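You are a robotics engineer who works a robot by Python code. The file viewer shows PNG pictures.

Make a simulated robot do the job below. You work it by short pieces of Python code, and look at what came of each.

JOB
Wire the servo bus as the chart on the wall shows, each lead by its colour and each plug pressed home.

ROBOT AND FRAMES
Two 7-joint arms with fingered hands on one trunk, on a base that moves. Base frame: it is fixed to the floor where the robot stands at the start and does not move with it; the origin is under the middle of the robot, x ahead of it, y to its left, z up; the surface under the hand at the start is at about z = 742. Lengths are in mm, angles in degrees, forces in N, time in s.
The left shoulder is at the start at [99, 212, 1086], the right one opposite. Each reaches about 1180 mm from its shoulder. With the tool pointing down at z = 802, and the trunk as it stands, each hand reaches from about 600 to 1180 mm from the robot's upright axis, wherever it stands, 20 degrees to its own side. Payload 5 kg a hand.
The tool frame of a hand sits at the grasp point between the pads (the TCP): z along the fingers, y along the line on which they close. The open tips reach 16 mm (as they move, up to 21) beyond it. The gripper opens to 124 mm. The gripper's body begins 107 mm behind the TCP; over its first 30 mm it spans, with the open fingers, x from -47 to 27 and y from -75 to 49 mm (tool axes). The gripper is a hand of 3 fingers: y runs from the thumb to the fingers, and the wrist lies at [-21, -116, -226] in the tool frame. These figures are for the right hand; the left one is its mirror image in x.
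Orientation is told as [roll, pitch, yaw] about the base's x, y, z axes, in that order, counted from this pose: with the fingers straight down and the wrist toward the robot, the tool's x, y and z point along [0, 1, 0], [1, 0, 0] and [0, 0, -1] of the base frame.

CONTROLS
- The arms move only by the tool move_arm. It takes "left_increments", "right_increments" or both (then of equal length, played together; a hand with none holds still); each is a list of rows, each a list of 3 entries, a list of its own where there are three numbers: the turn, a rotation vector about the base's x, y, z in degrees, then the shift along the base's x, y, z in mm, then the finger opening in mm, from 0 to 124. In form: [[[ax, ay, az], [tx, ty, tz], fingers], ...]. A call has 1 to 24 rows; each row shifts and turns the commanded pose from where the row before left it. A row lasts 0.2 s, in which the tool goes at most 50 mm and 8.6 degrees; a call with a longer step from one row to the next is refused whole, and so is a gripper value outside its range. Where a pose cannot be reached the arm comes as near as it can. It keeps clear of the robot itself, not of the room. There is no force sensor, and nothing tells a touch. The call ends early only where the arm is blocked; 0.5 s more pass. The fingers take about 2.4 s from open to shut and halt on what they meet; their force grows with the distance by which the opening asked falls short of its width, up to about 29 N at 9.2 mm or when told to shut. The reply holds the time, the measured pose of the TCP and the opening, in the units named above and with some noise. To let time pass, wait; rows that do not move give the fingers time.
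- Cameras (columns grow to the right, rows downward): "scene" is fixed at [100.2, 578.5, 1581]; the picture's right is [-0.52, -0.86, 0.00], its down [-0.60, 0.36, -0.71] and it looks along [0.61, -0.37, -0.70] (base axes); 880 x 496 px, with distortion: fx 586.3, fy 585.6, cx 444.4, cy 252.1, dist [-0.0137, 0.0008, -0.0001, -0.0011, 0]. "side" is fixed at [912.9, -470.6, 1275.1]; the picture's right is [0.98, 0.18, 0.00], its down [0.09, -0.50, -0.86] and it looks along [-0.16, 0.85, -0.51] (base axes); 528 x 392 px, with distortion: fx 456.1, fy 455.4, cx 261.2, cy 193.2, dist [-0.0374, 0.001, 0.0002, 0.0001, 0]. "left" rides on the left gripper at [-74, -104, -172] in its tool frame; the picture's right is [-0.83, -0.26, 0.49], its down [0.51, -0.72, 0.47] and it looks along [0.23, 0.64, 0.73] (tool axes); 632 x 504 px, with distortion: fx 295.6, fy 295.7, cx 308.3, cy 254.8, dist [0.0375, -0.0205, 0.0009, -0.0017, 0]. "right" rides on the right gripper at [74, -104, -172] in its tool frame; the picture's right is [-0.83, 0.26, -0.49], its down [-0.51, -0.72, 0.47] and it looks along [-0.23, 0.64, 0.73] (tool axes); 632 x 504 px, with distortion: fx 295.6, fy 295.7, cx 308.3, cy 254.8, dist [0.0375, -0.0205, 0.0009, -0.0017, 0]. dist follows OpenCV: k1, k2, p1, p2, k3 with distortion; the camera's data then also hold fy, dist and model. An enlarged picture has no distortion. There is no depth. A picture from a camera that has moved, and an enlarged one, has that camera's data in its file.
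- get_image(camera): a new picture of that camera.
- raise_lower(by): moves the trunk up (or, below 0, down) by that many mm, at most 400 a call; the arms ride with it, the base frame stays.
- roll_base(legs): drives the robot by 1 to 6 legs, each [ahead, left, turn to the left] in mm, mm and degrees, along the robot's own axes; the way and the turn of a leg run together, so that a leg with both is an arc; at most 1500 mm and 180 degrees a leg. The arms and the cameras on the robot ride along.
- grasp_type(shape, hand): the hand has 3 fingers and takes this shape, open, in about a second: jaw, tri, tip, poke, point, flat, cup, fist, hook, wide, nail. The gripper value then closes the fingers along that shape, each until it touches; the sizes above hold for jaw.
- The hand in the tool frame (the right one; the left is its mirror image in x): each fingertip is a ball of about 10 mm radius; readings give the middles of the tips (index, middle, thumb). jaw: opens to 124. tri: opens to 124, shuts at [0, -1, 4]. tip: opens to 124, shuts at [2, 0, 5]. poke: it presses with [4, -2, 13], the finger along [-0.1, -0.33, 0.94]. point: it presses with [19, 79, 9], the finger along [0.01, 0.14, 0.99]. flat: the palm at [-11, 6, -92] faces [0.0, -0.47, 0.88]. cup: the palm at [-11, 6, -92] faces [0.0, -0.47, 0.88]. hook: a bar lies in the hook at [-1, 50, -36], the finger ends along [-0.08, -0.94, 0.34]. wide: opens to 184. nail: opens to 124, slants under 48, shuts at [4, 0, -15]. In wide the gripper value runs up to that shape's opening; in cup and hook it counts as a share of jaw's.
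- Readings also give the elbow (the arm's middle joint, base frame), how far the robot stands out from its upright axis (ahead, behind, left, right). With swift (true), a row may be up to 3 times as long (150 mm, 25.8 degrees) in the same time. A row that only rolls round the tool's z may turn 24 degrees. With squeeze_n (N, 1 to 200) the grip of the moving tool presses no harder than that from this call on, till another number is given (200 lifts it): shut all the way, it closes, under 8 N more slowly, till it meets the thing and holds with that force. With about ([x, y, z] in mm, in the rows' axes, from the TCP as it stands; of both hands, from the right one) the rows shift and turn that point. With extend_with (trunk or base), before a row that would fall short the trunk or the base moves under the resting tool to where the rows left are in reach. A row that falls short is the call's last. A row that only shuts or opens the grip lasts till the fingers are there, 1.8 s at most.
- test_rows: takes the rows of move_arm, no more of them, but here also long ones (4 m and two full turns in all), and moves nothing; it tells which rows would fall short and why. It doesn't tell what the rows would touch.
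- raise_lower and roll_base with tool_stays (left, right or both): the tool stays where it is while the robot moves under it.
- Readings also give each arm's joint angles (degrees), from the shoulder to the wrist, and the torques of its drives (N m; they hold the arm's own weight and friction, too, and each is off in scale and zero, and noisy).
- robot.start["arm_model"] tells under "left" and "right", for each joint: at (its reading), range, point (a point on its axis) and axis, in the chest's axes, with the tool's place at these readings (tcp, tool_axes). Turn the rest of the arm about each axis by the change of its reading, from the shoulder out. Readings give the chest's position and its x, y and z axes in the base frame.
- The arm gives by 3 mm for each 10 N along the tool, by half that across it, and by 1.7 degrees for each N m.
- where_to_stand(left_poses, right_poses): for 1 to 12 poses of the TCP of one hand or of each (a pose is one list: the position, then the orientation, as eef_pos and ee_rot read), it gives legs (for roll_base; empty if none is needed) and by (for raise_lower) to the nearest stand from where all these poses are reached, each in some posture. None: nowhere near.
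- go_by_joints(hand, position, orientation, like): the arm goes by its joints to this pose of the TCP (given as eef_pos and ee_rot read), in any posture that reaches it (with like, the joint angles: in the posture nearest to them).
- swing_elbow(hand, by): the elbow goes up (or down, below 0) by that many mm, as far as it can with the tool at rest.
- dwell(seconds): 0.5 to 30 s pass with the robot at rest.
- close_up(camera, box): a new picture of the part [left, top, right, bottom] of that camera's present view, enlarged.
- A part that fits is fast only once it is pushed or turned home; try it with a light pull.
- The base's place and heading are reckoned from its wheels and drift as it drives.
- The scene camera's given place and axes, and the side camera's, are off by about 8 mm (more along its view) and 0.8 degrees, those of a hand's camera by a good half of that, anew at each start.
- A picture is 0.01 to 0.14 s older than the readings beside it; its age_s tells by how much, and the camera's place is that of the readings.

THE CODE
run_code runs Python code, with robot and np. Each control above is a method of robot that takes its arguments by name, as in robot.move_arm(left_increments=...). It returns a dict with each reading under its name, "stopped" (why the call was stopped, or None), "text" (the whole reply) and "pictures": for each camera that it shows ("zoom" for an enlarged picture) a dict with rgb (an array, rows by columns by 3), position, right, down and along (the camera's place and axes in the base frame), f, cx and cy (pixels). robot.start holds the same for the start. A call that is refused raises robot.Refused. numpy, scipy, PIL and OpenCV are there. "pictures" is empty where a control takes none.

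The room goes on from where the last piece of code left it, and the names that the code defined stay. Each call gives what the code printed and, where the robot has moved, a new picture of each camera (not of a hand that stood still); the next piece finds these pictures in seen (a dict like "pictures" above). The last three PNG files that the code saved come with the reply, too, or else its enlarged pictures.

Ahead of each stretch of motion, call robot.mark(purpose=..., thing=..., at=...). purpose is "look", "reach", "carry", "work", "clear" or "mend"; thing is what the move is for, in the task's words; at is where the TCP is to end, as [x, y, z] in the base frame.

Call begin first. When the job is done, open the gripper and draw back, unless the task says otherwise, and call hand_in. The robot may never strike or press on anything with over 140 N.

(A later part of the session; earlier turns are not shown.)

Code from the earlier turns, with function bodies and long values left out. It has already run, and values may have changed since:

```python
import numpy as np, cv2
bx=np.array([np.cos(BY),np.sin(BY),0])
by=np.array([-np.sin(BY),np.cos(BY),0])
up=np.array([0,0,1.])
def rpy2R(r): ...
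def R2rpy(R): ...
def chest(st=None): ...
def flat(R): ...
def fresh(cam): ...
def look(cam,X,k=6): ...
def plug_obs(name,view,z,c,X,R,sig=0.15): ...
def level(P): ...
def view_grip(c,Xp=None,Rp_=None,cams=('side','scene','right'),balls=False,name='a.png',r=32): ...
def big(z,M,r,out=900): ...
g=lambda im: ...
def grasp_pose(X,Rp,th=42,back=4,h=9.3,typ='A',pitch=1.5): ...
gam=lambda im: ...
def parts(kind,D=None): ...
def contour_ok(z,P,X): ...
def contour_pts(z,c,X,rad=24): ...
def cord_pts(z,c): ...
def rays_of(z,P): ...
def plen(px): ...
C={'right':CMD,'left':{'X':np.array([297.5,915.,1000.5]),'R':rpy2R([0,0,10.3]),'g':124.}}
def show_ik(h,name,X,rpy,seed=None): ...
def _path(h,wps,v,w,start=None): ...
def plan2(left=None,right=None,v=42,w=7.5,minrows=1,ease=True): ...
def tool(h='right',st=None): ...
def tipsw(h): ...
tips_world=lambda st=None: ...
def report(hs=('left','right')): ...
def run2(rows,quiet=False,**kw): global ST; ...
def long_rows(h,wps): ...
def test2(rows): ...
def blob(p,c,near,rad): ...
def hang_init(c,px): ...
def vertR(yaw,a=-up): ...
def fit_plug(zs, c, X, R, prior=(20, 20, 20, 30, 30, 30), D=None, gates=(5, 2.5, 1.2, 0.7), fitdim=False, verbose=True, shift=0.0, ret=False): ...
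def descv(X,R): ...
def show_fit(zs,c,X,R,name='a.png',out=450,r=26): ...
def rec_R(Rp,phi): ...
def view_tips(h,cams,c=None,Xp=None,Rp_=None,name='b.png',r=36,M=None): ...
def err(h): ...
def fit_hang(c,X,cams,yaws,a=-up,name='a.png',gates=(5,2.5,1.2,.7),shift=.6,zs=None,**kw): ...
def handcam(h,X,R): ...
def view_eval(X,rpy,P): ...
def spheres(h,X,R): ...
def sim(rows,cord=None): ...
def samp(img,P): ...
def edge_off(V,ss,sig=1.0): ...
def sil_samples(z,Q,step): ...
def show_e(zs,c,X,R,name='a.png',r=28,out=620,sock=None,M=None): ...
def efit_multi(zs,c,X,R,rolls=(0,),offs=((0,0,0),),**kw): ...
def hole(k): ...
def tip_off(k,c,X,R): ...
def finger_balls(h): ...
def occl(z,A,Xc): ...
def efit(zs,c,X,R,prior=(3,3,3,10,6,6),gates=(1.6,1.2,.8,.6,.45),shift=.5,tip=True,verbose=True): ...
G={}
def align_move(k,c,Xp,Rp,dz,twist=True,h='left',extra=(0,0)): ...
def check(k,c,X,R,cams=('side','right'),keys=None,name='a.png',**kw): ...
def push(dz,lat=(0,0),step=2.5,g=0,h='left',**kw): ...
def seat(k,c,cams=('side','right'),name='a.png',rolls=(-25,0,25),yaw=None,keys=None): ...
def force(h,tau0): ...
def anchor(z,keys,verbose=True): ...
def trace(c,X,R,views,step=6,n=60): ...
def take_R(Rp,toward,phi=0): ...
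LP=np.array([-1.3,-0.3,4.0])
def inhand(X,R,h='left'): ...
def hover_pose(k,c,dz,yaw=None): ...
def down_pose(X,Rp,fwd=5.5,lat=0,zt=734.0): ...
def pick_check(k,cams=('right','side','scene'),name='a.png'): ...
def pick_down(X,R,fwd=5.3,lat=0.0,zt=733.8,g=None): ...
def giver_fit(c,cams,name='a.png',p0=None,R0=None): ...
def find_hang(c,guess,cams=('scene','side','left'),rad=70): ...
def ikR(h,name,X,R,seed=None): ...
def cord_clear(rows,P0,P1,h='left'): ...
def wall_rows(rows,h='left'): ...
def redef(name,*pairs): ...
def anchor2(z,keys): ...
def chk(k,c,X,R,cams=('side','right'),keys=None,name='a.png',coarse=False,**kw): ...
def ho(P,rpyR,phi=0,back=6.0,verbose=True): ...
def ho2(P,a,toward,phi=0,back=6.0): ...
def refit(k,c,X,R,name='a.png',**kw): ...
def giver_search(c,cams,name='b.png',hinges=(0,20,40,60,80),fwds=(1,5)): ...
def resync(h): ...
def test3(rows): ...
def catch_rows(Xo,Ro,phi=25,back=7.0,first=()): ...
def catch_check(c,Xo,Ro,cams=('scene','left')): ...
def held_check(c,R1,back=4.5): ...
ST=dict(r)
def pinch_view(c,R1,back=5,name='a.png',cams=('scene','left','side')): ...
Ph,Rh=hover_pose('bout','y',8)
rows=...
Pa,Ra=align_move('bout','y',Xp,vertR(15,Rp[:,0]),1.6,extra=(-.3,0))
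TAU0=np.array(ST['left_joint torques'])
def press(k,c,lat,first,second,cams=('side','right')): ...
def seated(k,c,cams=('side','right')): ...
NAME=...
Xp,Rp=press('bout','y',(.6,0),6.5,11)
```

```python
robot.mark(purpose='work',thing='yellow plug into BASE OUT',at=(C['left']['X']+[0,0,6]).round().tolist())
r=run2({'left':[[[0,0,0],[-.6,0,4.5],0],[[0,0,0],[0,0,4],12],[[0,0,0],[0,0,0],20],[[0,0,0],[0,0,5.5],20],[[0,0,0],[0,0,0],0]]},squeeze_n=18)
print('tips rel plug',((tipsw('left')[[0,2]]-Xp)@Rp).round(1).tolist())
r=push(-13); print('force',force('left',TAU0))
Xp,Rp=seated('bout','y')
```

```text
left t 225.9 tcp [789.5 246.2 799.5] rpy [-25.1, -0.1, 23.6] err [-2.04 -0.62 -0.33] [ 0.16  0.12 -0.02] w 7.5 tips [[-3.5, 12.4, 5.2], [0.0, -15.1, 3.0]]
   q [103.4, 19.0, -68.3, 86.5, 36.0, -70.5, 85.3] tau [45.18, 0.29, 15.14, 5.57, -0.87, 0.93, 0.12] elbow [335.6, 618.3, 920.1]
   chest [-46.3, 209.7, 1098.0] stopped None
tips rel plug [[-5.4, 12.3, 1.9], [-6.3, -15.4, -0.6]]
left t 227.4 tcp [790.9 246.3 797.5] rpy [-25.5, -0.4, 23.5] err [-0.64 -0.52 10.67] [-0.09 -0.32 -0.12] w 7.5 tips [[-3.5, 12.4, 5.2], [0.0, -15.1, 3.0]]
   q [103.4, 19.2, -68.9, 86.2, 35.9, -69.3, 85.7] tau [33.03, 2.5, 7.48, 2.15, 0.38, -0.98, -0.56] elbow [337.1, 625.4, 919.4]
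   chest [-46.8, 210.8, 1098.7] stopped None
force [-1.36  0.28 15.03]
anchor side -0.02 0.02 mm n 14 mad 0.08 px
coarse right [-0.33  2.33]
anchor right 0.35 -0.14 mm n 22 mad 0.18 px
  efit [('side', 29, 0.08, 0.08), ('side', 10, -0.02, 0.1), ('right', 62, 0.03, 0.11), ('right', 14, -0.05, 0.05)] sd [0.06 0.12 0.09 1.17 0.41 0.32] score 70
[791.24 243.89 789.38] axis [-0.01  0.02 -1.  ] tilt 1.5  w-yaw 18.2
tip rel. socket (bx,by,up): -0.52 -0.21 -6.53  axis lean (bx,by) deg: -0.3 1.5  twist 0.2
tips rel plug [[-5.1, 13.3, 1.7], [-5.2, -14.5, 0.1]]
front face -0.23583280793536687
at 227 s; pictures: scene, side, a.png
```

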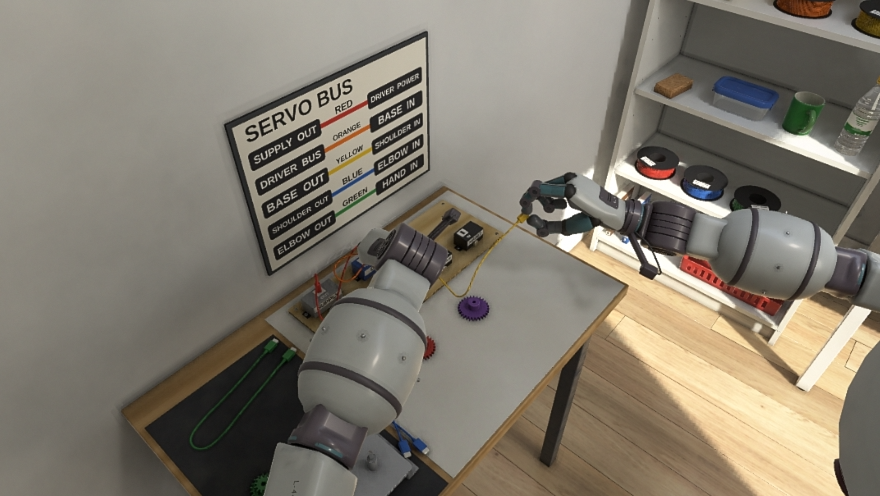

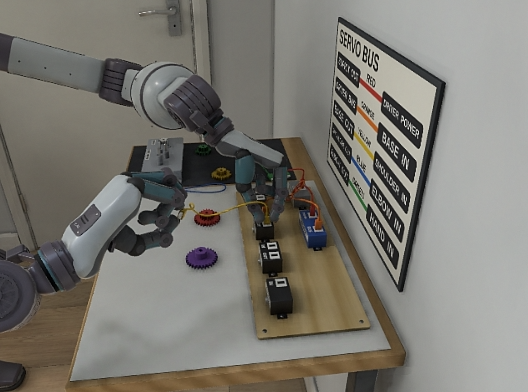

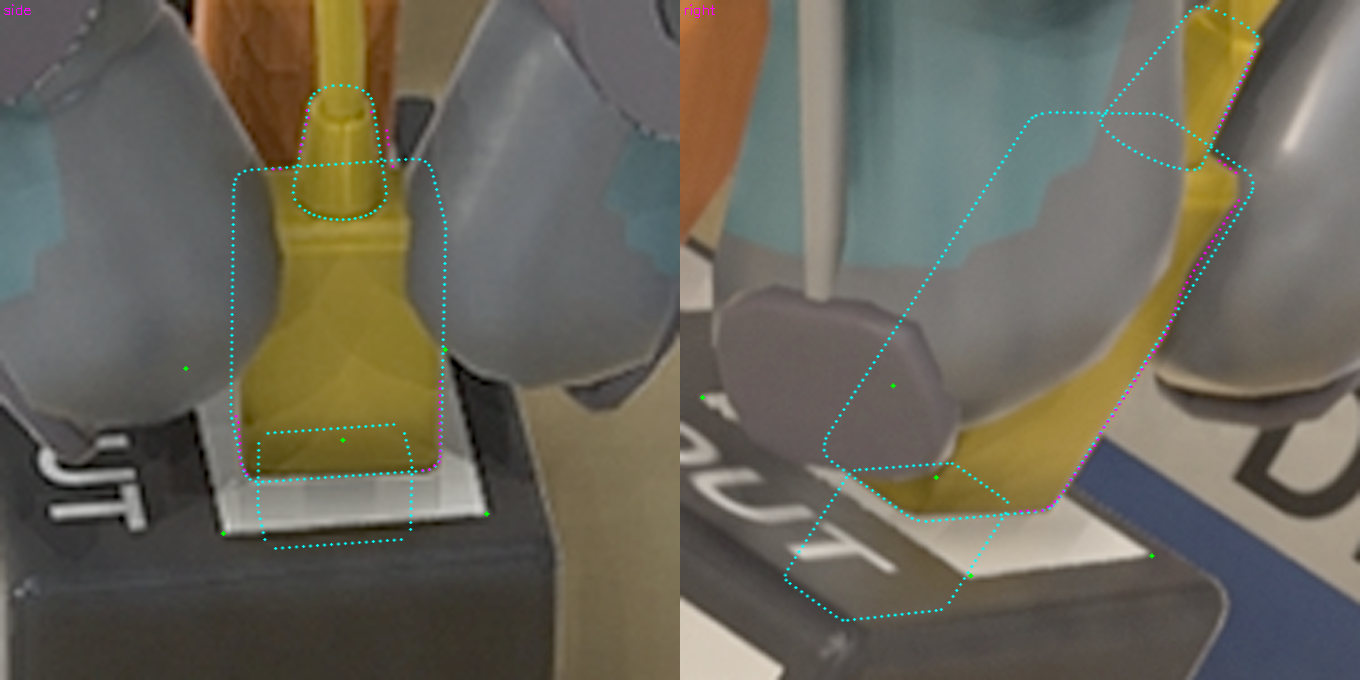

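```python
r=run2({'left':[[[0,0,0],[0,0,4.4],0]]*3}); print('force',force('left',TAU0))
Xp,Rp=seated('bout','y')
Xg,Rg=giver_fit('y',('scene','side','right'),p0=G['gp'],R0=G['gR'],name='b.png')
ch=chest()
def ho3(P,a,toward,k0,k1,phi=0,back=7.5):
    a=np.array(a,float); a/=np.linalg.norm(a); n=np.array(toward,float); n=n-(n@a)*a; n/=np.linalg.norm(n); Rp=np.array([a,np.cross(n,a),n]).T
    Rr=Rp@G['gR'].T; P=np.array(P,float); Xr=P-Rr@G['gp']; Rl=take_R(Rp,bx-.3*by,phi); Xl=P-back*a-Rl@LP
    print('--- plug',P,'right rpy',R2rpy(Rr),'left rpy',R2rpy(Rl))
    show_ik('right','',Xr,R2rpy(Rr)); show_ik('left','',Xl,R2rpy(Rl))
    (A,ra),(B,rb)=spheres('left',Xl,Rl),spheres('right',Xr,Rr); D=np.linalg.norm(A[:,None]-B[None],axis=2)-ra[:,None]-rb[None]
    print('   apart %.0f lowest %.0f %.0f span %.0f wall %.0f'%(D.min(),(A[:,2]-ra).min(),(B[:,2]-rb).min(),np.linalg.norm(P-hole(k0)-[0,0,30]),986-max((A@bx+ra).max(),(B@bx+rb).max())))
    return Xr,Rr,Xl,Rl,Rp
Xr,Rr,Xl,Rl,Rpg=ho3((715,135,975),-by-.12*up,-bx,'bout','sin')
```

```text
left t 228.8 tcp [790.7 246.8 799.9] rpy [-25.2, 0.0, 23.7] err [-0.84 -0.02 -0.13] [0.02 0.17 0.08] w 7.0 tips [[-3.5, 12.4, 5.2], [1.0, -15.3, 2.7]]
   q [103.6, 19.1, -68.6, 86.5, 36.1, -70.3, 85.5] tau [49.65, -0.36, 18.1, 6.98, -1.07, 1.58, 0.06] elbow [337.1, 623.2, 920.1]
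   chest [-45.0, 210.2, 1097.5] stopped None
force [-1.01  0.4  -4.75]
anchor side 0.00 0.01 mm n 21 mad 0.08 px
coarse right [0.33 1.67]
anchor right -0.06 -0.04 mm n 32 mad 0.24 px
  efit [('side', 38, 0.03, 0.05), ('side', 9, 0.03, 0.05), ('right', 62, 0.02, 0.04), ('right', 14, -0.04, 0.04)] sd [0.05 0.09 0.07 0.63 0.29 0.24] score 99
[791.15 244.49 789.47] axis [ 0.01  0.01 -1.  ] tilt 0.8  w-yaw 12.5
tip rel. socket (bx,by,up): -0.19 0.12 -6.45  axis lean (bx,by) deg: 0.5 0.6  twist -5.4
tips rel plug [[-7.1, 13.3, 0.4], [-7.7, -14.8, 0.8]]
front face -0.14749720557881574
  efit [('scene', 68, 0.06, 0.06), ('scene', 22, 0.13, 0.13), ('side', 26, -0.06, 0.07), ('right', 44, 0.04, 0.04), ('right', 29, 0.02, 0.04), ('right', 20, 0.07, 0.07)] sd [0.06 0.1  0.09 0.7  0.24 0.17] score 157
[700.58  50.35 913.25] axis [ 0.16 -0.9   0.4 ] tilt 113.5  w-yaw 59.9
in tool [ 4.48  0.18 -1.09] [-0.73  0.12 -0.68] [0.11 0.99 0.05] balls [[  9.35  11.47  10.08]
 [  9.09 -16.1   10.2 ]]
--- plug [715. 135. 975.] right rpy [124.75 -76.38 -63.66] left rpy [-83.16   0.    17.98]
right  err 0.0 margin 46 [ 60.  43. -26.  98.  28.  36.  44.] elbow [ 239. -272.  768.] wrist [615. -46. 827.]
left  err 0.0 margin 36 [ 78.  14. -40. 105.  29. -41.  98.] elbow [243. 572. 752.] wrist [532. 326. 981.]
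   apart 16 lowest 919 765 span 213 wall 208
at 229 s; pictures: scene, side, a.png, b.png
```

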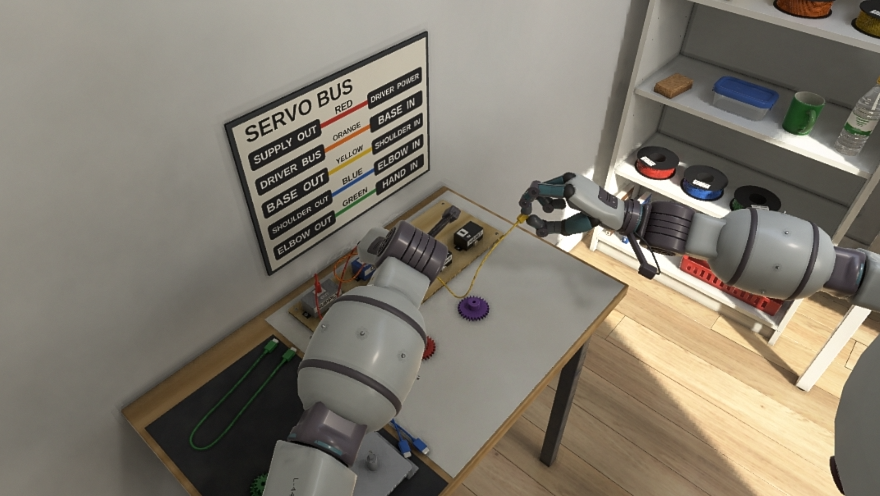

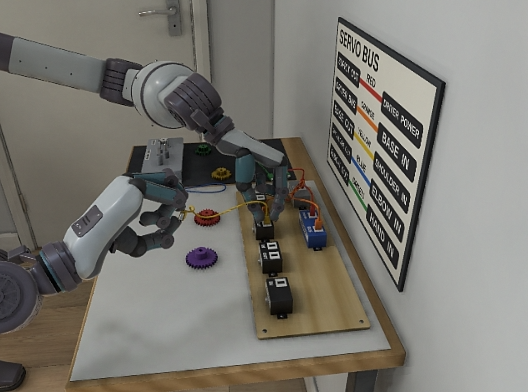

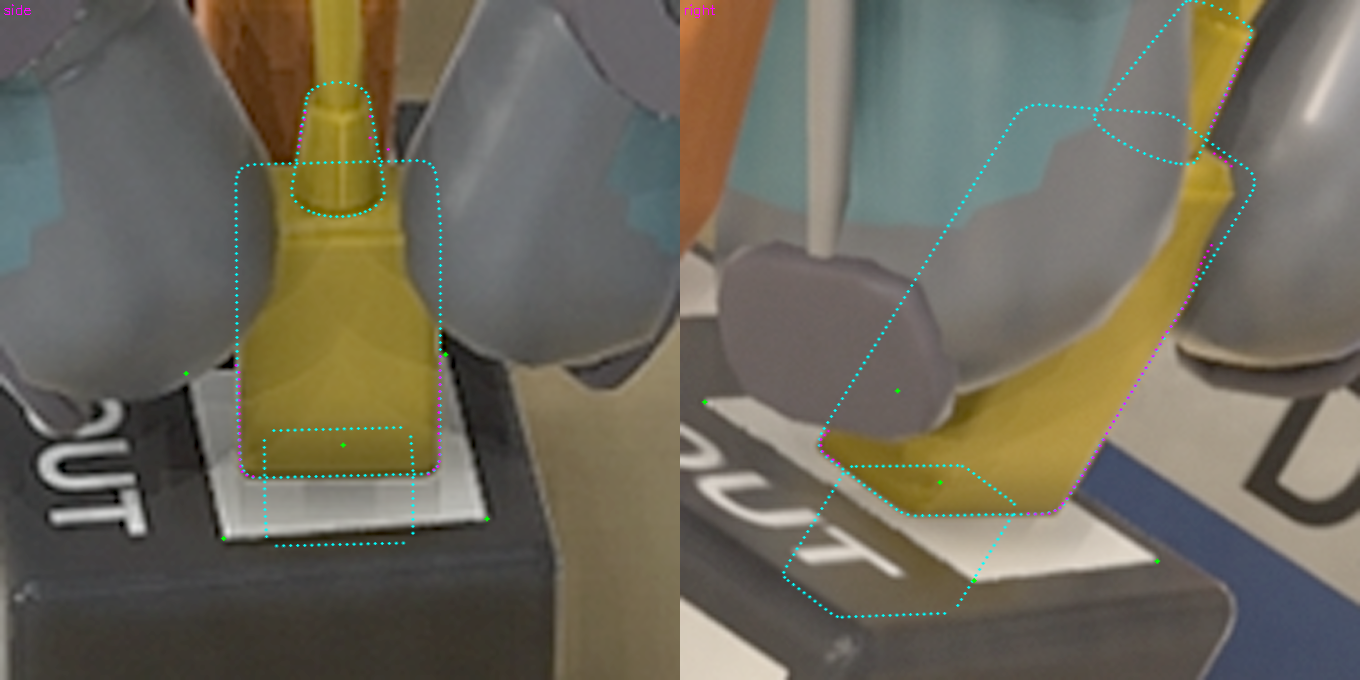

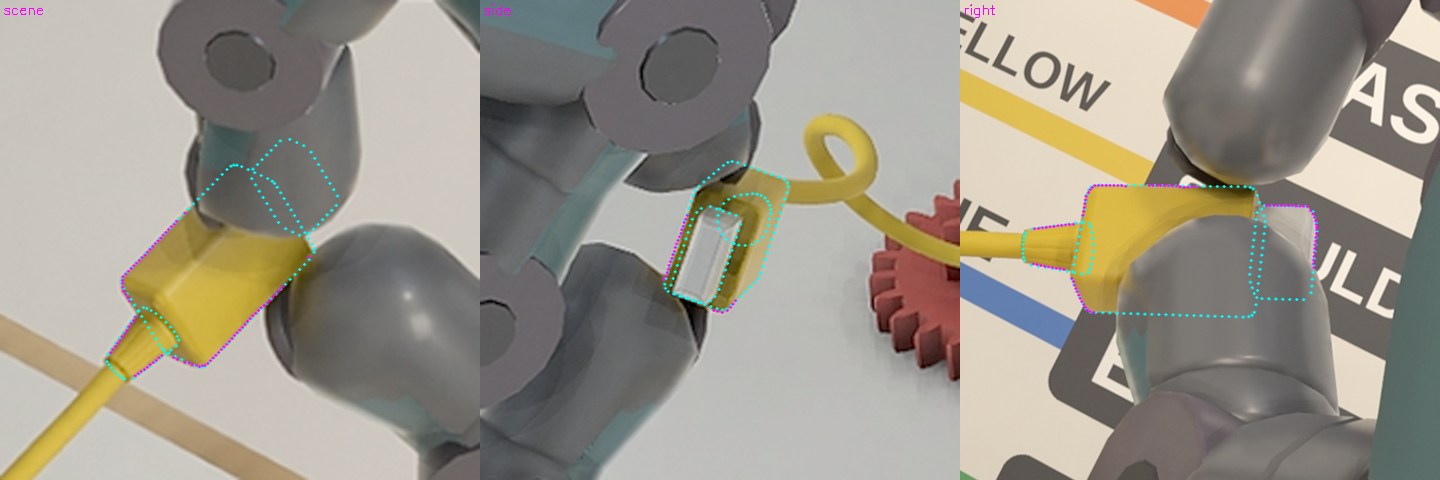

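```python
Xr,Rr,Xl,Rl,Rpg=ho3((725,150,985),-by-.08*up,-bx,'bout','sin')
def to_handover(k0,c,Xr,Rr,Xl,Rl,go=True):
    Xc0,Rc0=C['left']['X'].copy(),C['left']['R'].copy(); wait=Xl+70*by+[0,0,36]
    pre={'left':[[[0,0,0],[0,0,-2],0],[[0,0,0],[0,0,0],21]]}
    C['left']['X']=Xc0-[0,0,2]; C['left']['g']=21
    rows=plan2(left=[(Xc0-22*Rc0[:,2]+[0,0,16],Rc0,21,2),(Xc0+[0,0,125]+25*by-25*bx,rpy2R([-42,0,22]),21),(wait,Rl,21)],
               right=[(C['right']['X']+[0,3,6],C['right']['R'],0,3),(Xr,Rr,0,8)],v=38,w=6.5)
    sim(rows,cord=[hole(k0)+[0,0,27],('right',[15,-3,10])]); C['left']['X']=Xc0; C['left']['g']=0
    t=robot.test_rows(**{h+'_increments':p for h,p in rows.items()})['text']; print(t[:300])
    if go and t.startswith('every row'):
        robot.mark(purpose='clear',thing=NAME[c]+' plug in '+NAME[k0],at=(Xc0+[0,0,30]).round().tolist()); run2(pre,quiet=True)
        robot.mark(purpose='carry',thing='second '+NAME[c]+' plug to the left hand',at=Xr.round().tolist()); run2(rows)
to_handover('bout','y',Xr,Rr,Xl,Rl)
Xg,Rg=giver_fit('y',('scene','left','right'),p0=G['gp'],R0=G['gR'])
```

```text
--- plug [725. 150. 985.] right rpy [123.08 -78.62 -62.02] left rpy [-85.43   0.    17.98]
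right  err 0.0 margin 47 [ 63.  43. -28.  97.  27.  34.  44.] elbow [ 255. -268.  777.] wrist [627. -36. 843.]
left  err 0.0 margin 37 [ 78.  15. -39. 104.  32. -38.  97.] elbow [243. 578. 755.] wrist [542. 341. 981.]
   apart 16 lowest 920 781 span 210 wall 194
14 rows; hands apart [134, 140, 151, 182, 188, 187, 184, 178, 166, 152, 134, 114, 99, 90] 
 wall min 103 lowest 781 cord span [227, 227, 227, 227, 226, 225, 222, 218, 214, 211, 208, 207, 207, 207]
every row is in reach
left fingertips at the last pose, as now bent (base frame): [[712.0, 226.0, 1026.0], [673.0, 293.0, 1016.0], [686.0, 220.0, 1022.0]]
right fingertips at the last pose, as now bent (base frame): [[720.0, 138.0, 997.0], [708.0, 84.0, 972.0], [719.0, 139.0, 969.0]]
left t 234.2 tcp [ 699.5  227.3 1019.1] rpy [-85.5, 0.1, 17.9] err [-0.61 -0.38 -1.52] [-0.1   0.07 -0.08] w 19.8 tips [[-2.5, 20.2, 6.4], [-0.4, -21.0, 4.8]]
   q [83.5, 26.7, -43.2, 109.4, 36.7, -36.2, 105.2] tau [36.65, 4.32, 11.98, 7.89, -0.26, 1.84, -0.2] elbow [232.3, 675.0, 808.1]
right t 234.2 tcp [730.9 150.5 985.5] rpy [122.0, -78.4, -61.0] err [1.49 1.63 1.3 ] [ 0.09  0.29 -0.04] w 5.5 tips [[6.3, 11.6, -13.5], [3.1, -15.1, -15.6]]
   q [63.4, 42.5, -27.6, 96.6, 27.1, 34.0, 43.7] tau [23.77, 17.29, 17.47, 12.9, 0.74, 0.91, 0.3] elbow [256.3, -267.1, 774.4]
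   chest [-45.3, 210.1, 1097.4] stopped None
  efit [('scene', 73, 0.01, 0.02), ('scene', 6, 0.07, 0.07), ('left', 1, -0.43, 0.43), ('left', 8, 0.09, 0.2), ('right', 30, 0.03, 0.03), ('right', 29, -0.03, 0.05), ('right', 21, 0.1, 0.1)] sd [0.67 0.45 0.64 0.59 0.25 0.2 ] score 127
[727.72 151.57 984.31] axis [ 0.32 -0.94 -0.08] tilt 85.6  w-yaw -81.4
in tool [ 3.05 -1.66 -0.76] [-0.73  0.12 -0.67] [0.12 0.99 0.05] balls [[  7.77  12.97  10.96]
 [  8.26 -13.99  11.71]]
at 234 s; pictures: scene, right, left, side, a.png
```

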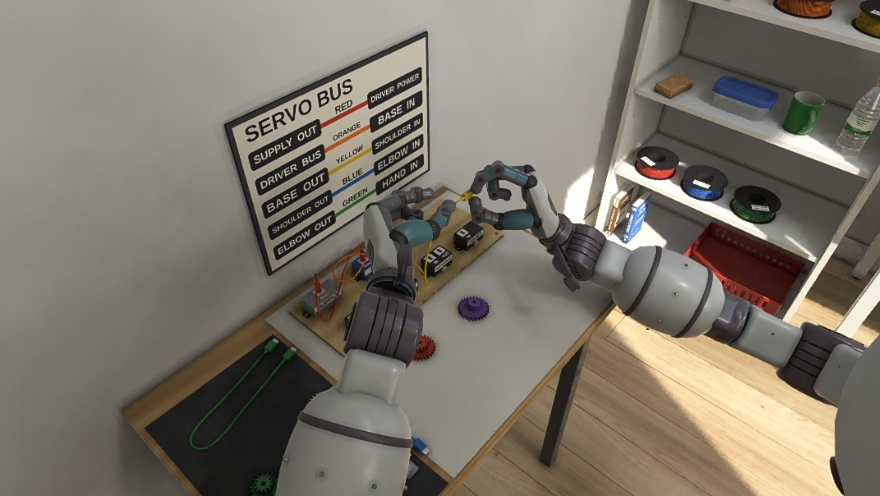

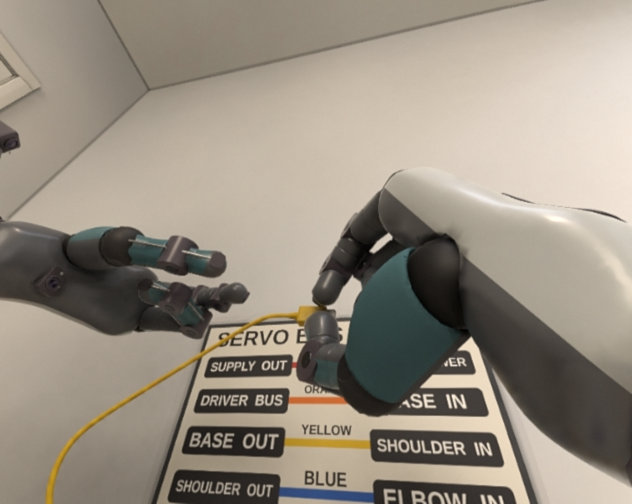

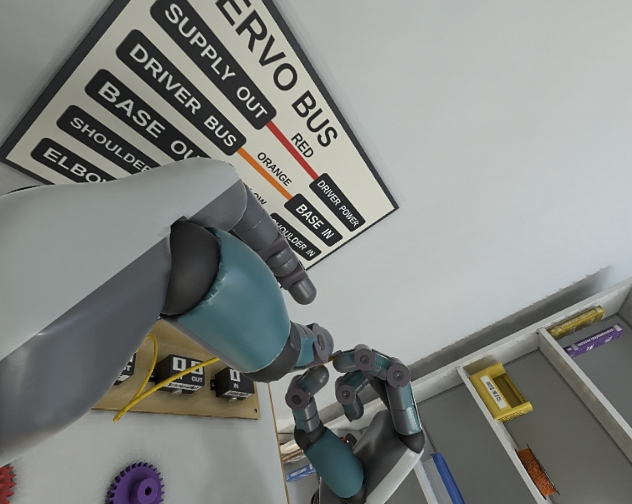

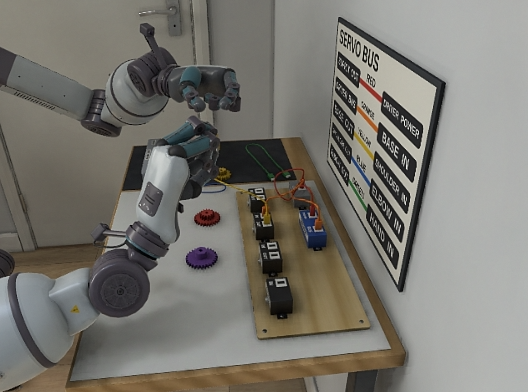

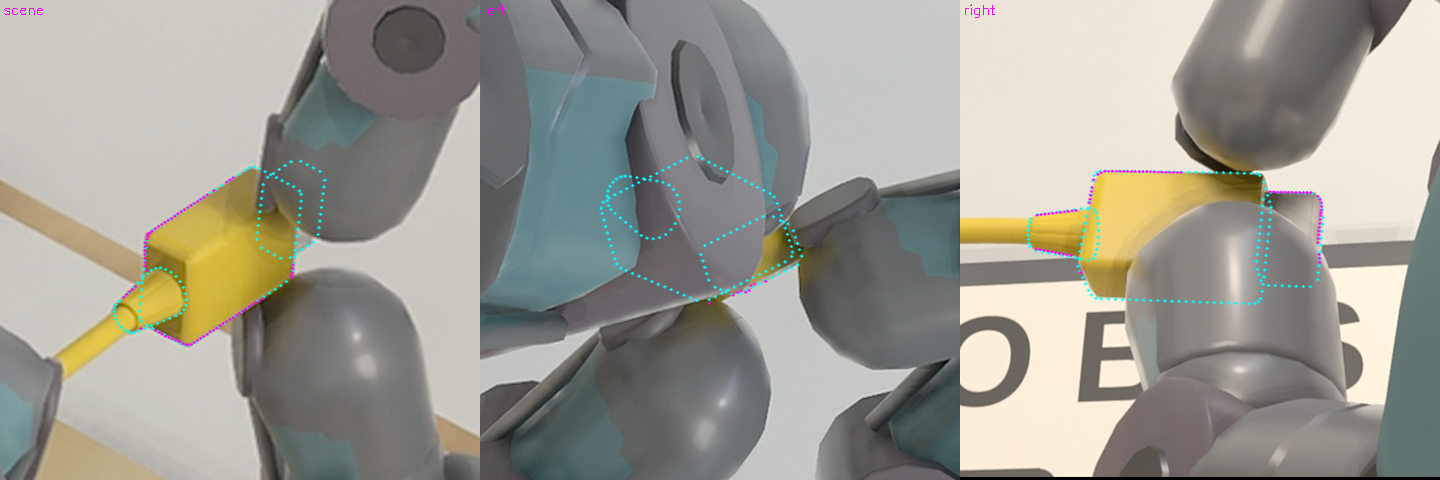

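```python
def take(c,Xg,Rg,back=7.3):
    Rl=take_R(Rg,bx); Xl=Xg-back*Rg[:,0]-Rl@np.array([-.9,-.8,4.5])
    Xt,_=tool('left')
    rows=plan2(left=[(Xl-36*Rg[:,0]+[0,0,16],Rl,20),(Xl-14*Rg[:,0]+[0,0,4],Rl,19,1.5),(Xl,Rl,18,2)])
    robot.mark(purpose='reach',thing='second '+NAME[c]+' plug in the right hand',at=Xl.round().tolist())
    run2(rows); return take_check(c,Xg,Rg)
def take_check(c,Xg,Rg):
    zs=[look(k,Xg) for k in('scene','left','right')]
    for z in zs: z['fb']=finger_balls('right')+finger_balls('left')
    X1,R1=efit_multi(zs,c,Xg,Rg,shift=1.5,tip=False,prior=(1.5,1.5,1.5,3,3,3),offs=((0,0,0),(1,0,0),(-1,0,0),(0,0,1),(0,0,-1)))
    print('tips rel plug',((tipsw('left')[[0,2]]-X1)@R1).round(1).tolist(),[z['shift'] for z in zs],R1.T); view_tips('left',('scene','left','right'),c,X1,R1); return X1,R1
Xg=Xg*.7+.3*(tool('right')[0]+tool('right')[1]@np.array([4.48,.18,-1.09]))
X1,R1=take('y',Xg,Rg)
```

```text
left t 235.9 tcp [724.3 163.2 982.6] rpy [-85.5, -0.7, 18.5] err [-0.04  0.14 -2.33] [ 0.07  0.11 -0.09] w 18.0 tips [[-2.2, 18.9, 5.8], [-0.9, -19.6, 4.2]]
   q [81.3, 18.4, -44.8, 103.9, 28.0, -34.9, 105.2] tau [38.59, 0.37, 12.55, 11.04, -0.24, 1.9, -0.12] elbow [250.9, 609.4, 780.2]
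   chest [-45.5, 210.1, 1097.9] stopped None
  efit [('scene', 45, 0.01, 0.03), ('scene', 5, 0.01, 0.04), ('left', 18, 0.03, 0.05), ('right', 5, 0.0, 0.01)] sd [0.68 0.46 0.64 1.37 0.68 0.71] score 62
[727.43 151.13 984.13] axis [ 0.34 -0.93 -0.12] tilt 83.0  w-yaw -54.5
tips rel plug [[-6.0, 0.4, -19.9], [-8.5, -2.9, 18.4]] [array([-0., -0.,  0.]), array([ 0.33,  0.87, -0.44]), array([-0.46,  0.11,  0.37])] [[ 0.34 -0.93 -0.12]
 [ 0.07 -0.1   0.99]
 [-0.94 -0.35  0.03]]
at 236 s; pictures: scene, left, side, b.png
```

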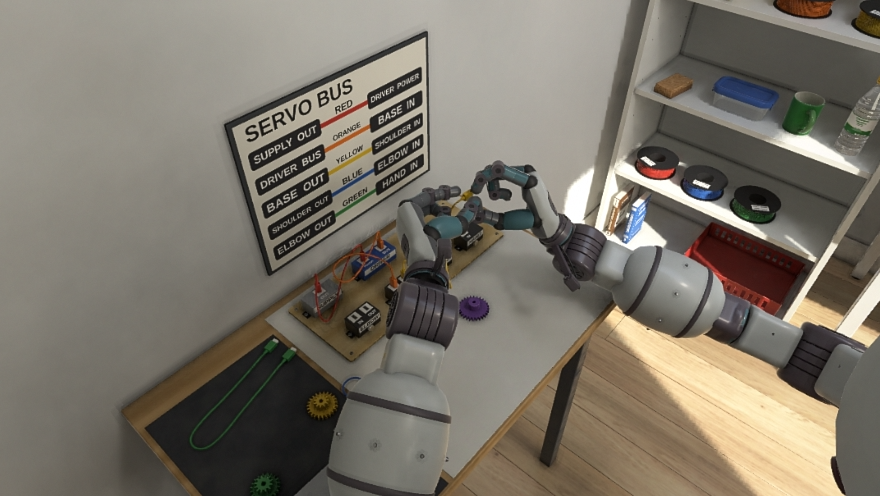

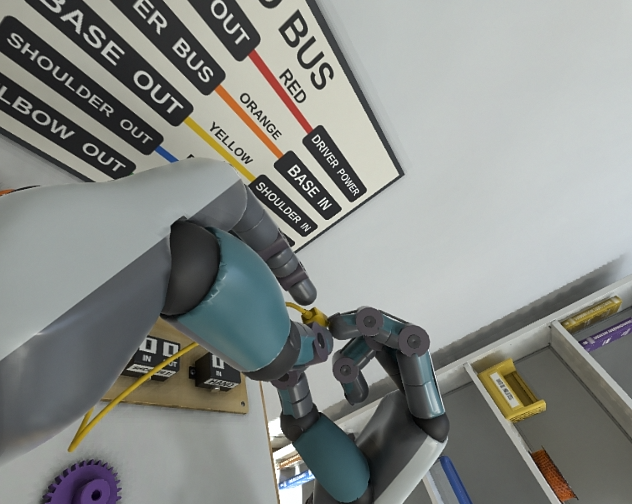

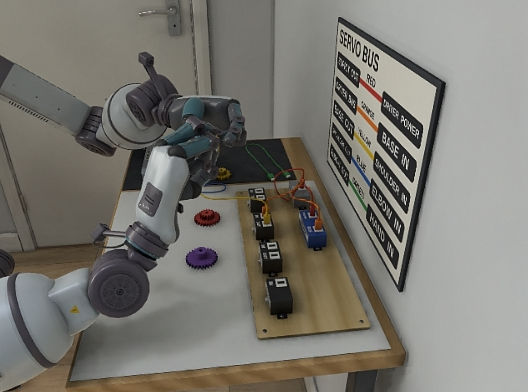

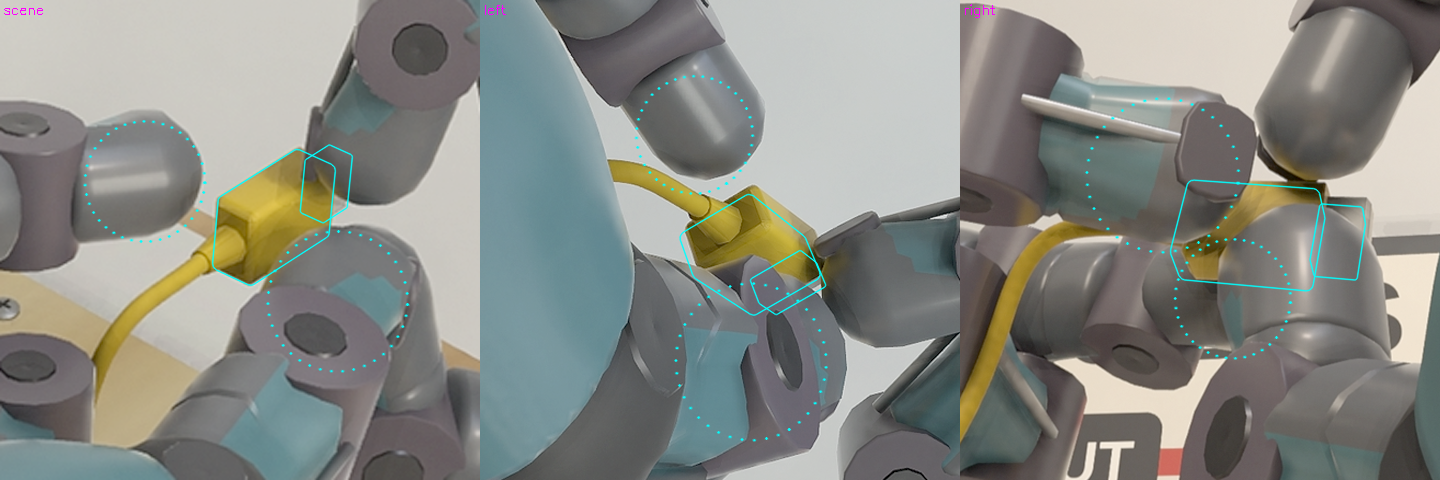

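```python
r=run2({'left':[[[0,0,0],[0,0,1.0],16],[[0,0,0],[0,0,0],0]]},squeeze_n=14)
view_tips('left',('scene','left','right'),'y',X1,R1)
T=tipsw('left')
def after_take(R1,back=5):
    # the pinch twists and tips the plug as it did the orange one
    T=tipsw('left'); Xt,Rt=tool('left'); G['pt']=Rt.T@((T[0]+T[2])/2-Xt)+np.array([0,0,back]); G['Rt']=GRC.copy()
Xt,Rt=tool('left')
GRC=rpy2R([0.9,-0.2,-72.0]).T@vertR(-172.2,[-.03,.1,-.99]); print(GRC, Rt.T@R1)
after_take(R1); Ph,Rh=hover_pose('sin','y',9); print(Ph,R2rpy(Rh))
for X,rp in(((640,110,880),(0,-30,20)),((620,130,880),(0,-30,10)),((650,90,870),(0,-25,25))): view_eval(X,rp,hole('sin')+[0,0,8])
```

```text
left t 237.2 tcp [724.7 162.7 986. ] rpy [-85.5, -0.6, 18.5] err [ 0.36 -0.36  0.07] [ 0.04  0.2  -0.09] w 1.1 tips [[-2.5, 10.1, 6.1], [0.6, -13.4, 3.6]]
   q [81.4, 18.3, -44.7, 104.1, 27.9, -35.2, 105.3] tau [37.42, 0.57, 10.75, 10.54, -0.08, 1.55, -0.27] elbow [254.0, 610.4, 780.2]
   chest [-45.5, 210.2, 1097.9] stopped None
[[-0.01 -0.98  0.18]
 [-0.11 -0.18 -0.98]
 [ 0.99 -0.03 -0.1 ]] [[ 0.04 -1.   -0.05]
 [ 0.02  0.05 -1.  ]
 [ 1.    0.04  0.03]]
[814.63 176.2  814.89] [  0.76  -6.22 -61.86]
(640, 110, 880) (0, -30, 20) px [269.8 284.4] dist 415 elev 27 az(from front) -9 cord span 203
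(620, 130, 880) (0, -30, 10) px [265.2 276.9] dist 424 elev 26 az(from front) -17 cord span 214
(650, 90, 870) (0, -25, 25) px [276.27 266.06] dist 407 elev 29 az(from front) -3 cord span 197
at 238 s; pictures: scene, left, side, b.png
```

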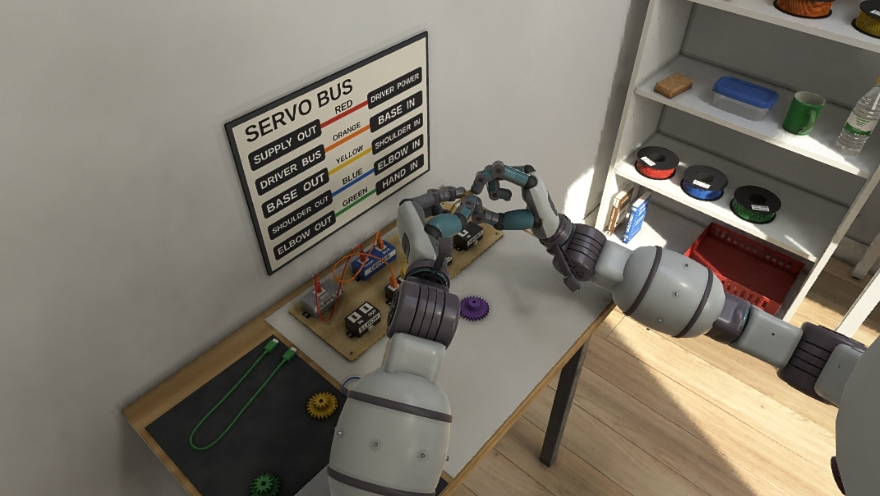

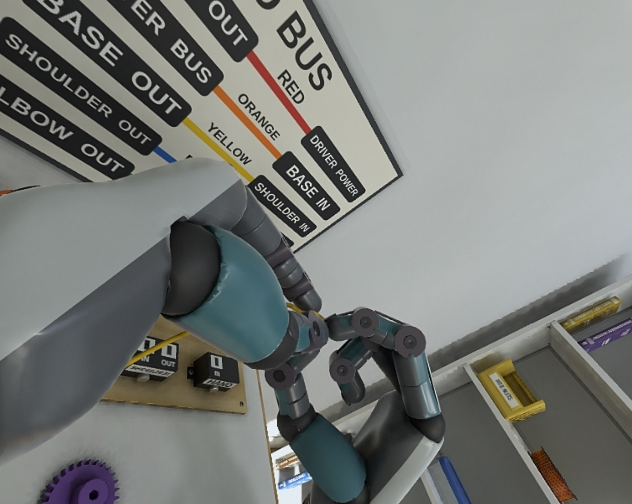

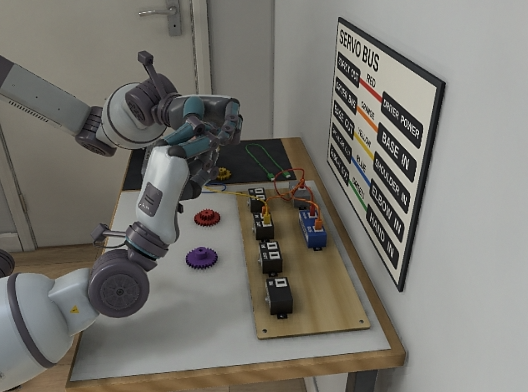

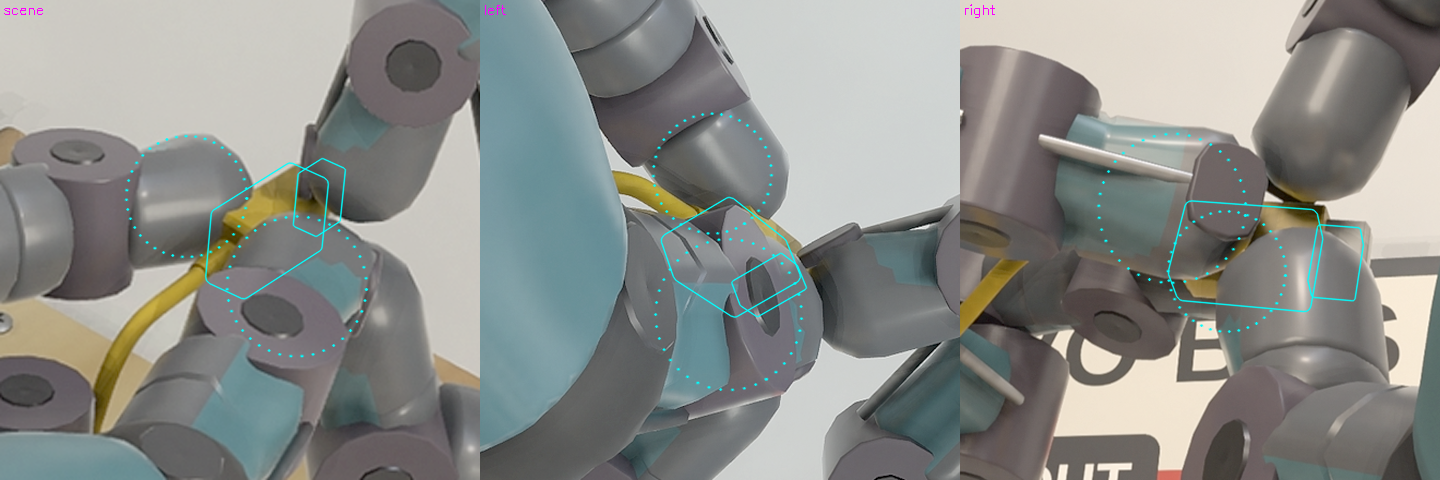

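```python
a=R1[:,0]
robot.mark(purpose='clear',thing='second yellow plug',at=(C['right']['X']+35*a).round().tolist())
r=run2({'right':[[[0,0,0],[0,0,0],20],[[0,0,0],(15*a).tolist(),20],[[0,0,0],(22*a-8*bx).tolist(),20]]})
Xt,Rt=tool('left'); Xe=Xt+Rt@G['pt']
zs=[look(k,Xe) for k in('scene','right','side')]
for z in zs: z['fb']=finger_balls('right')+finger_balls('left')
X2,R2=efit_multi(zs[:2],'y',Xe,Rt@GRC,shift=1.5,rolls=(-10,0,10),offs=((0,0,0),2*a,-2*a,4*a,(0,0,2),(0,0,-2)),prior=(2,2,2,10,8,8),gates=(2.5,1.8,1.2,.8,.6)); show_e(zs,'y',X2,R2,out=500)
print('tips rel plug',((tipsw('left')[[0,2]]-X2)@R2).round(1).tolist())
```

```text
right t 240.1 tcp [736.7 112.7 981.2] rpy [121.7, -78.5, -60.9] err [2.33 0.8  1.51] [-0.03  0.3  -0.23] w 19.9 tips [[5.4, 19.4, -14.0], [2.2, -20.7, -15.6]]
   q [62.7, 45.5, -27.0, 95.0, 27.5, 37.1, 46.2] tau [23.08, 19.39, 17.73, 11.71, 0.71, 0.9, 0.23] elbow [251.0, -283.7, 790.2]
   chest [-45.1, 210.2, 1098.9] stopped None
  efit [('scene', 19, -0.0, 0.05), ('scene', 33, 0.15, 0.15), ('scene', 4, 0.01, 0.01), ('right', 38, -0.0, 0.02), ('right', 48, -0.02, 0.07)] sd [0.76 0.53 0.71 0.84 0.26 0.26] score 90
[727.18 150.7  983.31] axis [ 0.31 -0.94 -0.12] tilt 83.0  w-yaw -132.6
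tips rel plug [[-7.5, 2.3, -10.7], [-9.3, 2.4, 12.2]]
at 240 s; pictures: scene, right, side, a.png
```

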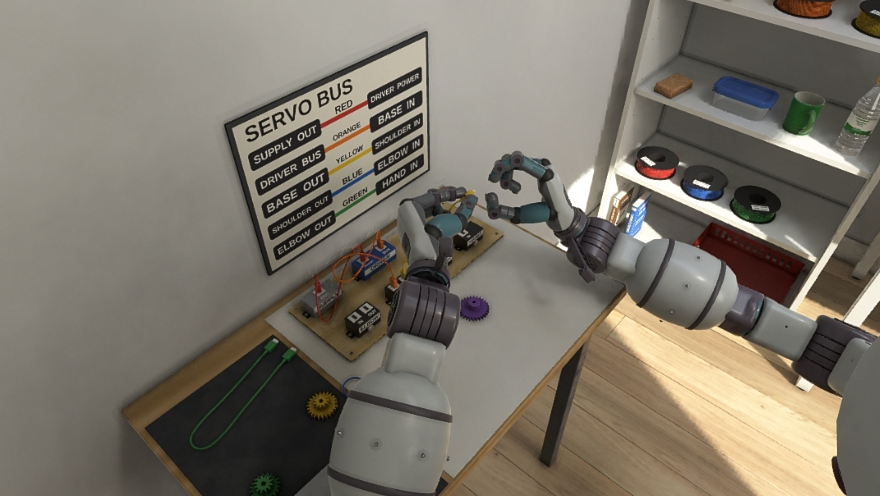

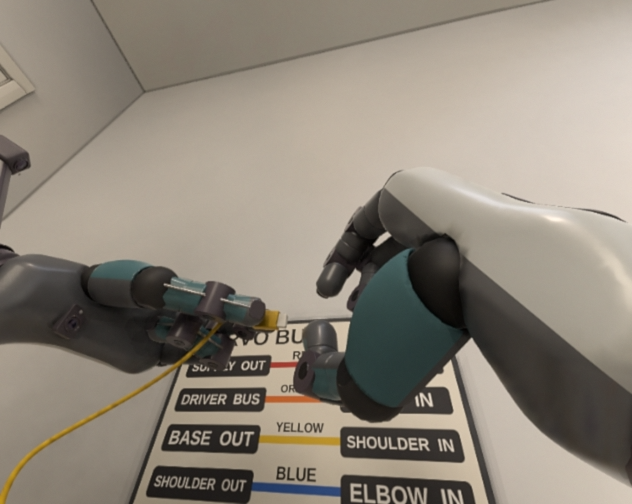

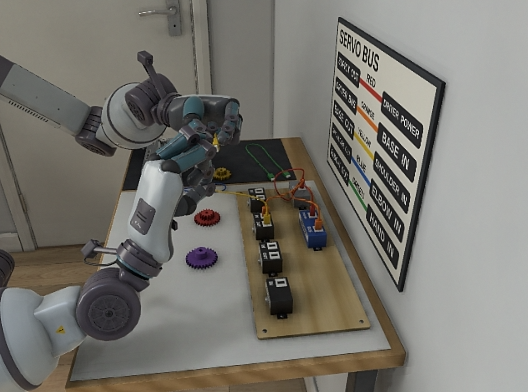

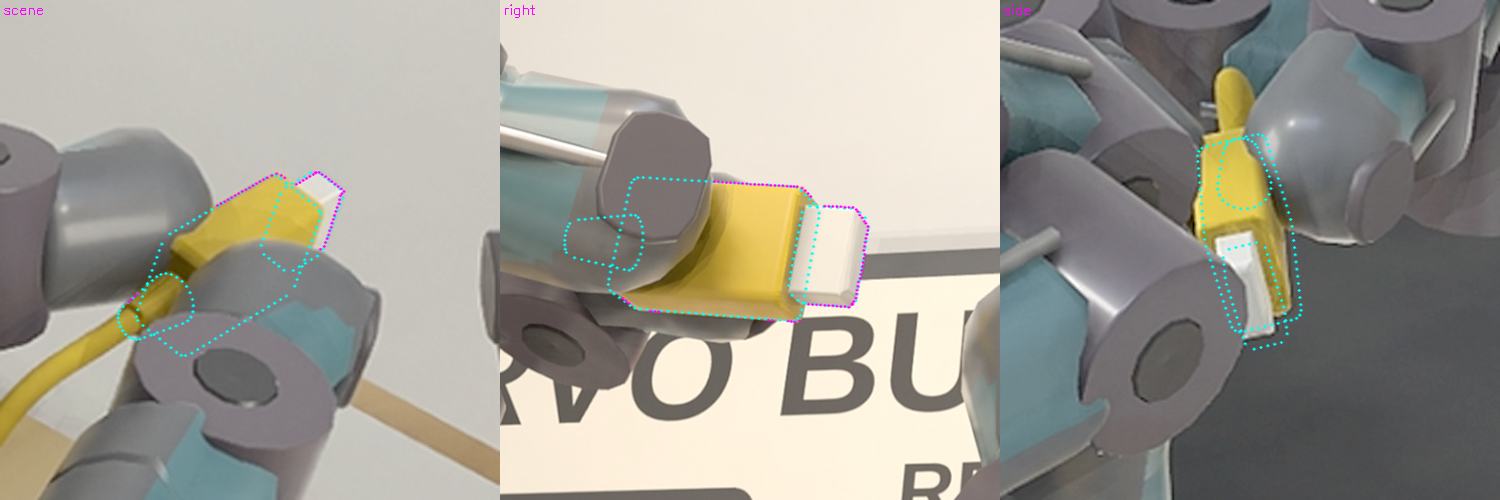

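```python
inhand(X2+[-.7,.4,.8],R2); Ph,Rh=hover_pose('sin','y',8); print(Ph,R2rpy(Rh))
rows=plan2(right=[(np.array([700,60,930.]),rpy2R([0,-55,48]),19),(np.array([640,85,870.]),rpy2R([0,-25,24]),18)],
           left=[(C['left']['X']+10*by+[0,0,-3],C['left']['R'],0,2),(np.array([765,205,935.]),rpy2R([-32,-8,-22]),0),(Ph+[0,0,35]-6*bx+4*by,Rh,0),(Ph,Rh,0,2)])
sim(rows,cord=[hole('bout')+[0,0,27],('left',[0,0,-5])]); test3(rows)
robot.mark(purpose='carry',thing='second yellow plug to SHOULDER IN',at=Ph.round().tolist())
r=run2(rows)
Xp,Rp=chk('sin','y',*G['exp'],cams=('side','right','scene'),keys=['sin','sout'],coarse=True,rolls=(-10,0,10),offs=((0,0,0),(0,0,2),(0,0,-2),(0,0,4),(2,0,0),(-2,0,0),(0,2,0),(0,-2,0))); TAU0=np.array(ST['left_joint torques'])
```

```text
[813.99 174.55 815.51] [ -2.48  -0.26 -60.38]
21 rows; hands apart [60, 70, 81, 92, 102, 111, 120, 126, 131, 135, 136, 137, 137, 136, 136, 137, 136, 132, 130, 124, 121] 
 wall min 89 lowest 781 cord span [206, 204, 202, 197, 192, 185, 178, 170, 162, 153, 145, 136, 127, 117, 108, 99, 92, 85, 79, 76, 75]
every row is in reach
left fingertips at the last pose, as now bent (base frame): [[814.0, 165.0, 811.0], [825.0, 185.0, 886.0], [807.0, 186.0, 813.0]]
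right fingertips at the last pose, as now bent (base frame): [[651.0, 95.0, 892.0], [621.0, 62.0, 921.0], [617.0, 77.0, 877.0]]
left t 244.8 tcp [812.9 174.7 816.2] rpy [-2.6, 0.0, -60.1] err [-1.09  0.15  0.69] [0.17 0.23 0.28] w 1.4 tips [[-2.9, 8.8, 5.0], [1.5, -13.6, 2.9]]
   q [117.3, 4.9, -77.2, 51.2, 95.0, -61.6, -29.1] tau [49.95, 0.74, 12.71, 4.15, 1.01, 0.99, 0.01] elbow [399.5, 511.0, 1017.1]
right t 244.8 tcp [640.   86.6 871.4] rpy [-0.1, -25.3, 23.7] err [0.  1.6 1.4] [ 0.04 -0.31 -0.34] w 18.8 tips [[5.0, 18.2, -14.3], [2.7, -19.6, -15.9]]
   q [89.9, 70.4, -57.5, 129.1, 31.7, -52.2, 56.6] tau [20.06, 14.65, 20.77, 5.19, -1.25, 0.81, 0.27] elbow [248.7, -399.4, 992.1]
   chest [-45.0, 210.3, 1098.5] stopped None
anchor side -0.05 -0.01 mm n 111 mad 0.11 px
coarse right [0.33 0.  ]
anchor right 0.94 0.41 mm n 112 mad 0.15 px
anchor scene 0.05 0.01 mm n 106 mad 0.07 px
  efit [('side', 33, 0.23, 0.33), ('right', 41, -0.01, 0.06), ('right', 33, 0.15, 0.22), ('right', 9, 0.01, 0.01), ('scene', 20, 0.07, 0.08), ('scene', 22, 0.05, 0.08)] sd [0.14 0.05 0.09 0.37 0.2  0.63] score 81
[813.04 175.01 804.66] axis [-0.01  0.01 -1.  ] tilt 0.9  w-yaw -167.7
tip rel. socket (bx,by,up): -1.02 -0.80 8.75  axis lean (bx,by) deg: -0.2 0.9  twist -5.7
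tips rel plug [[-6.8, 0.5, -9.5], [-8.4, 3.1, 13.2]]
at 245 s; pictures: scene, right, left, side, a.png
```

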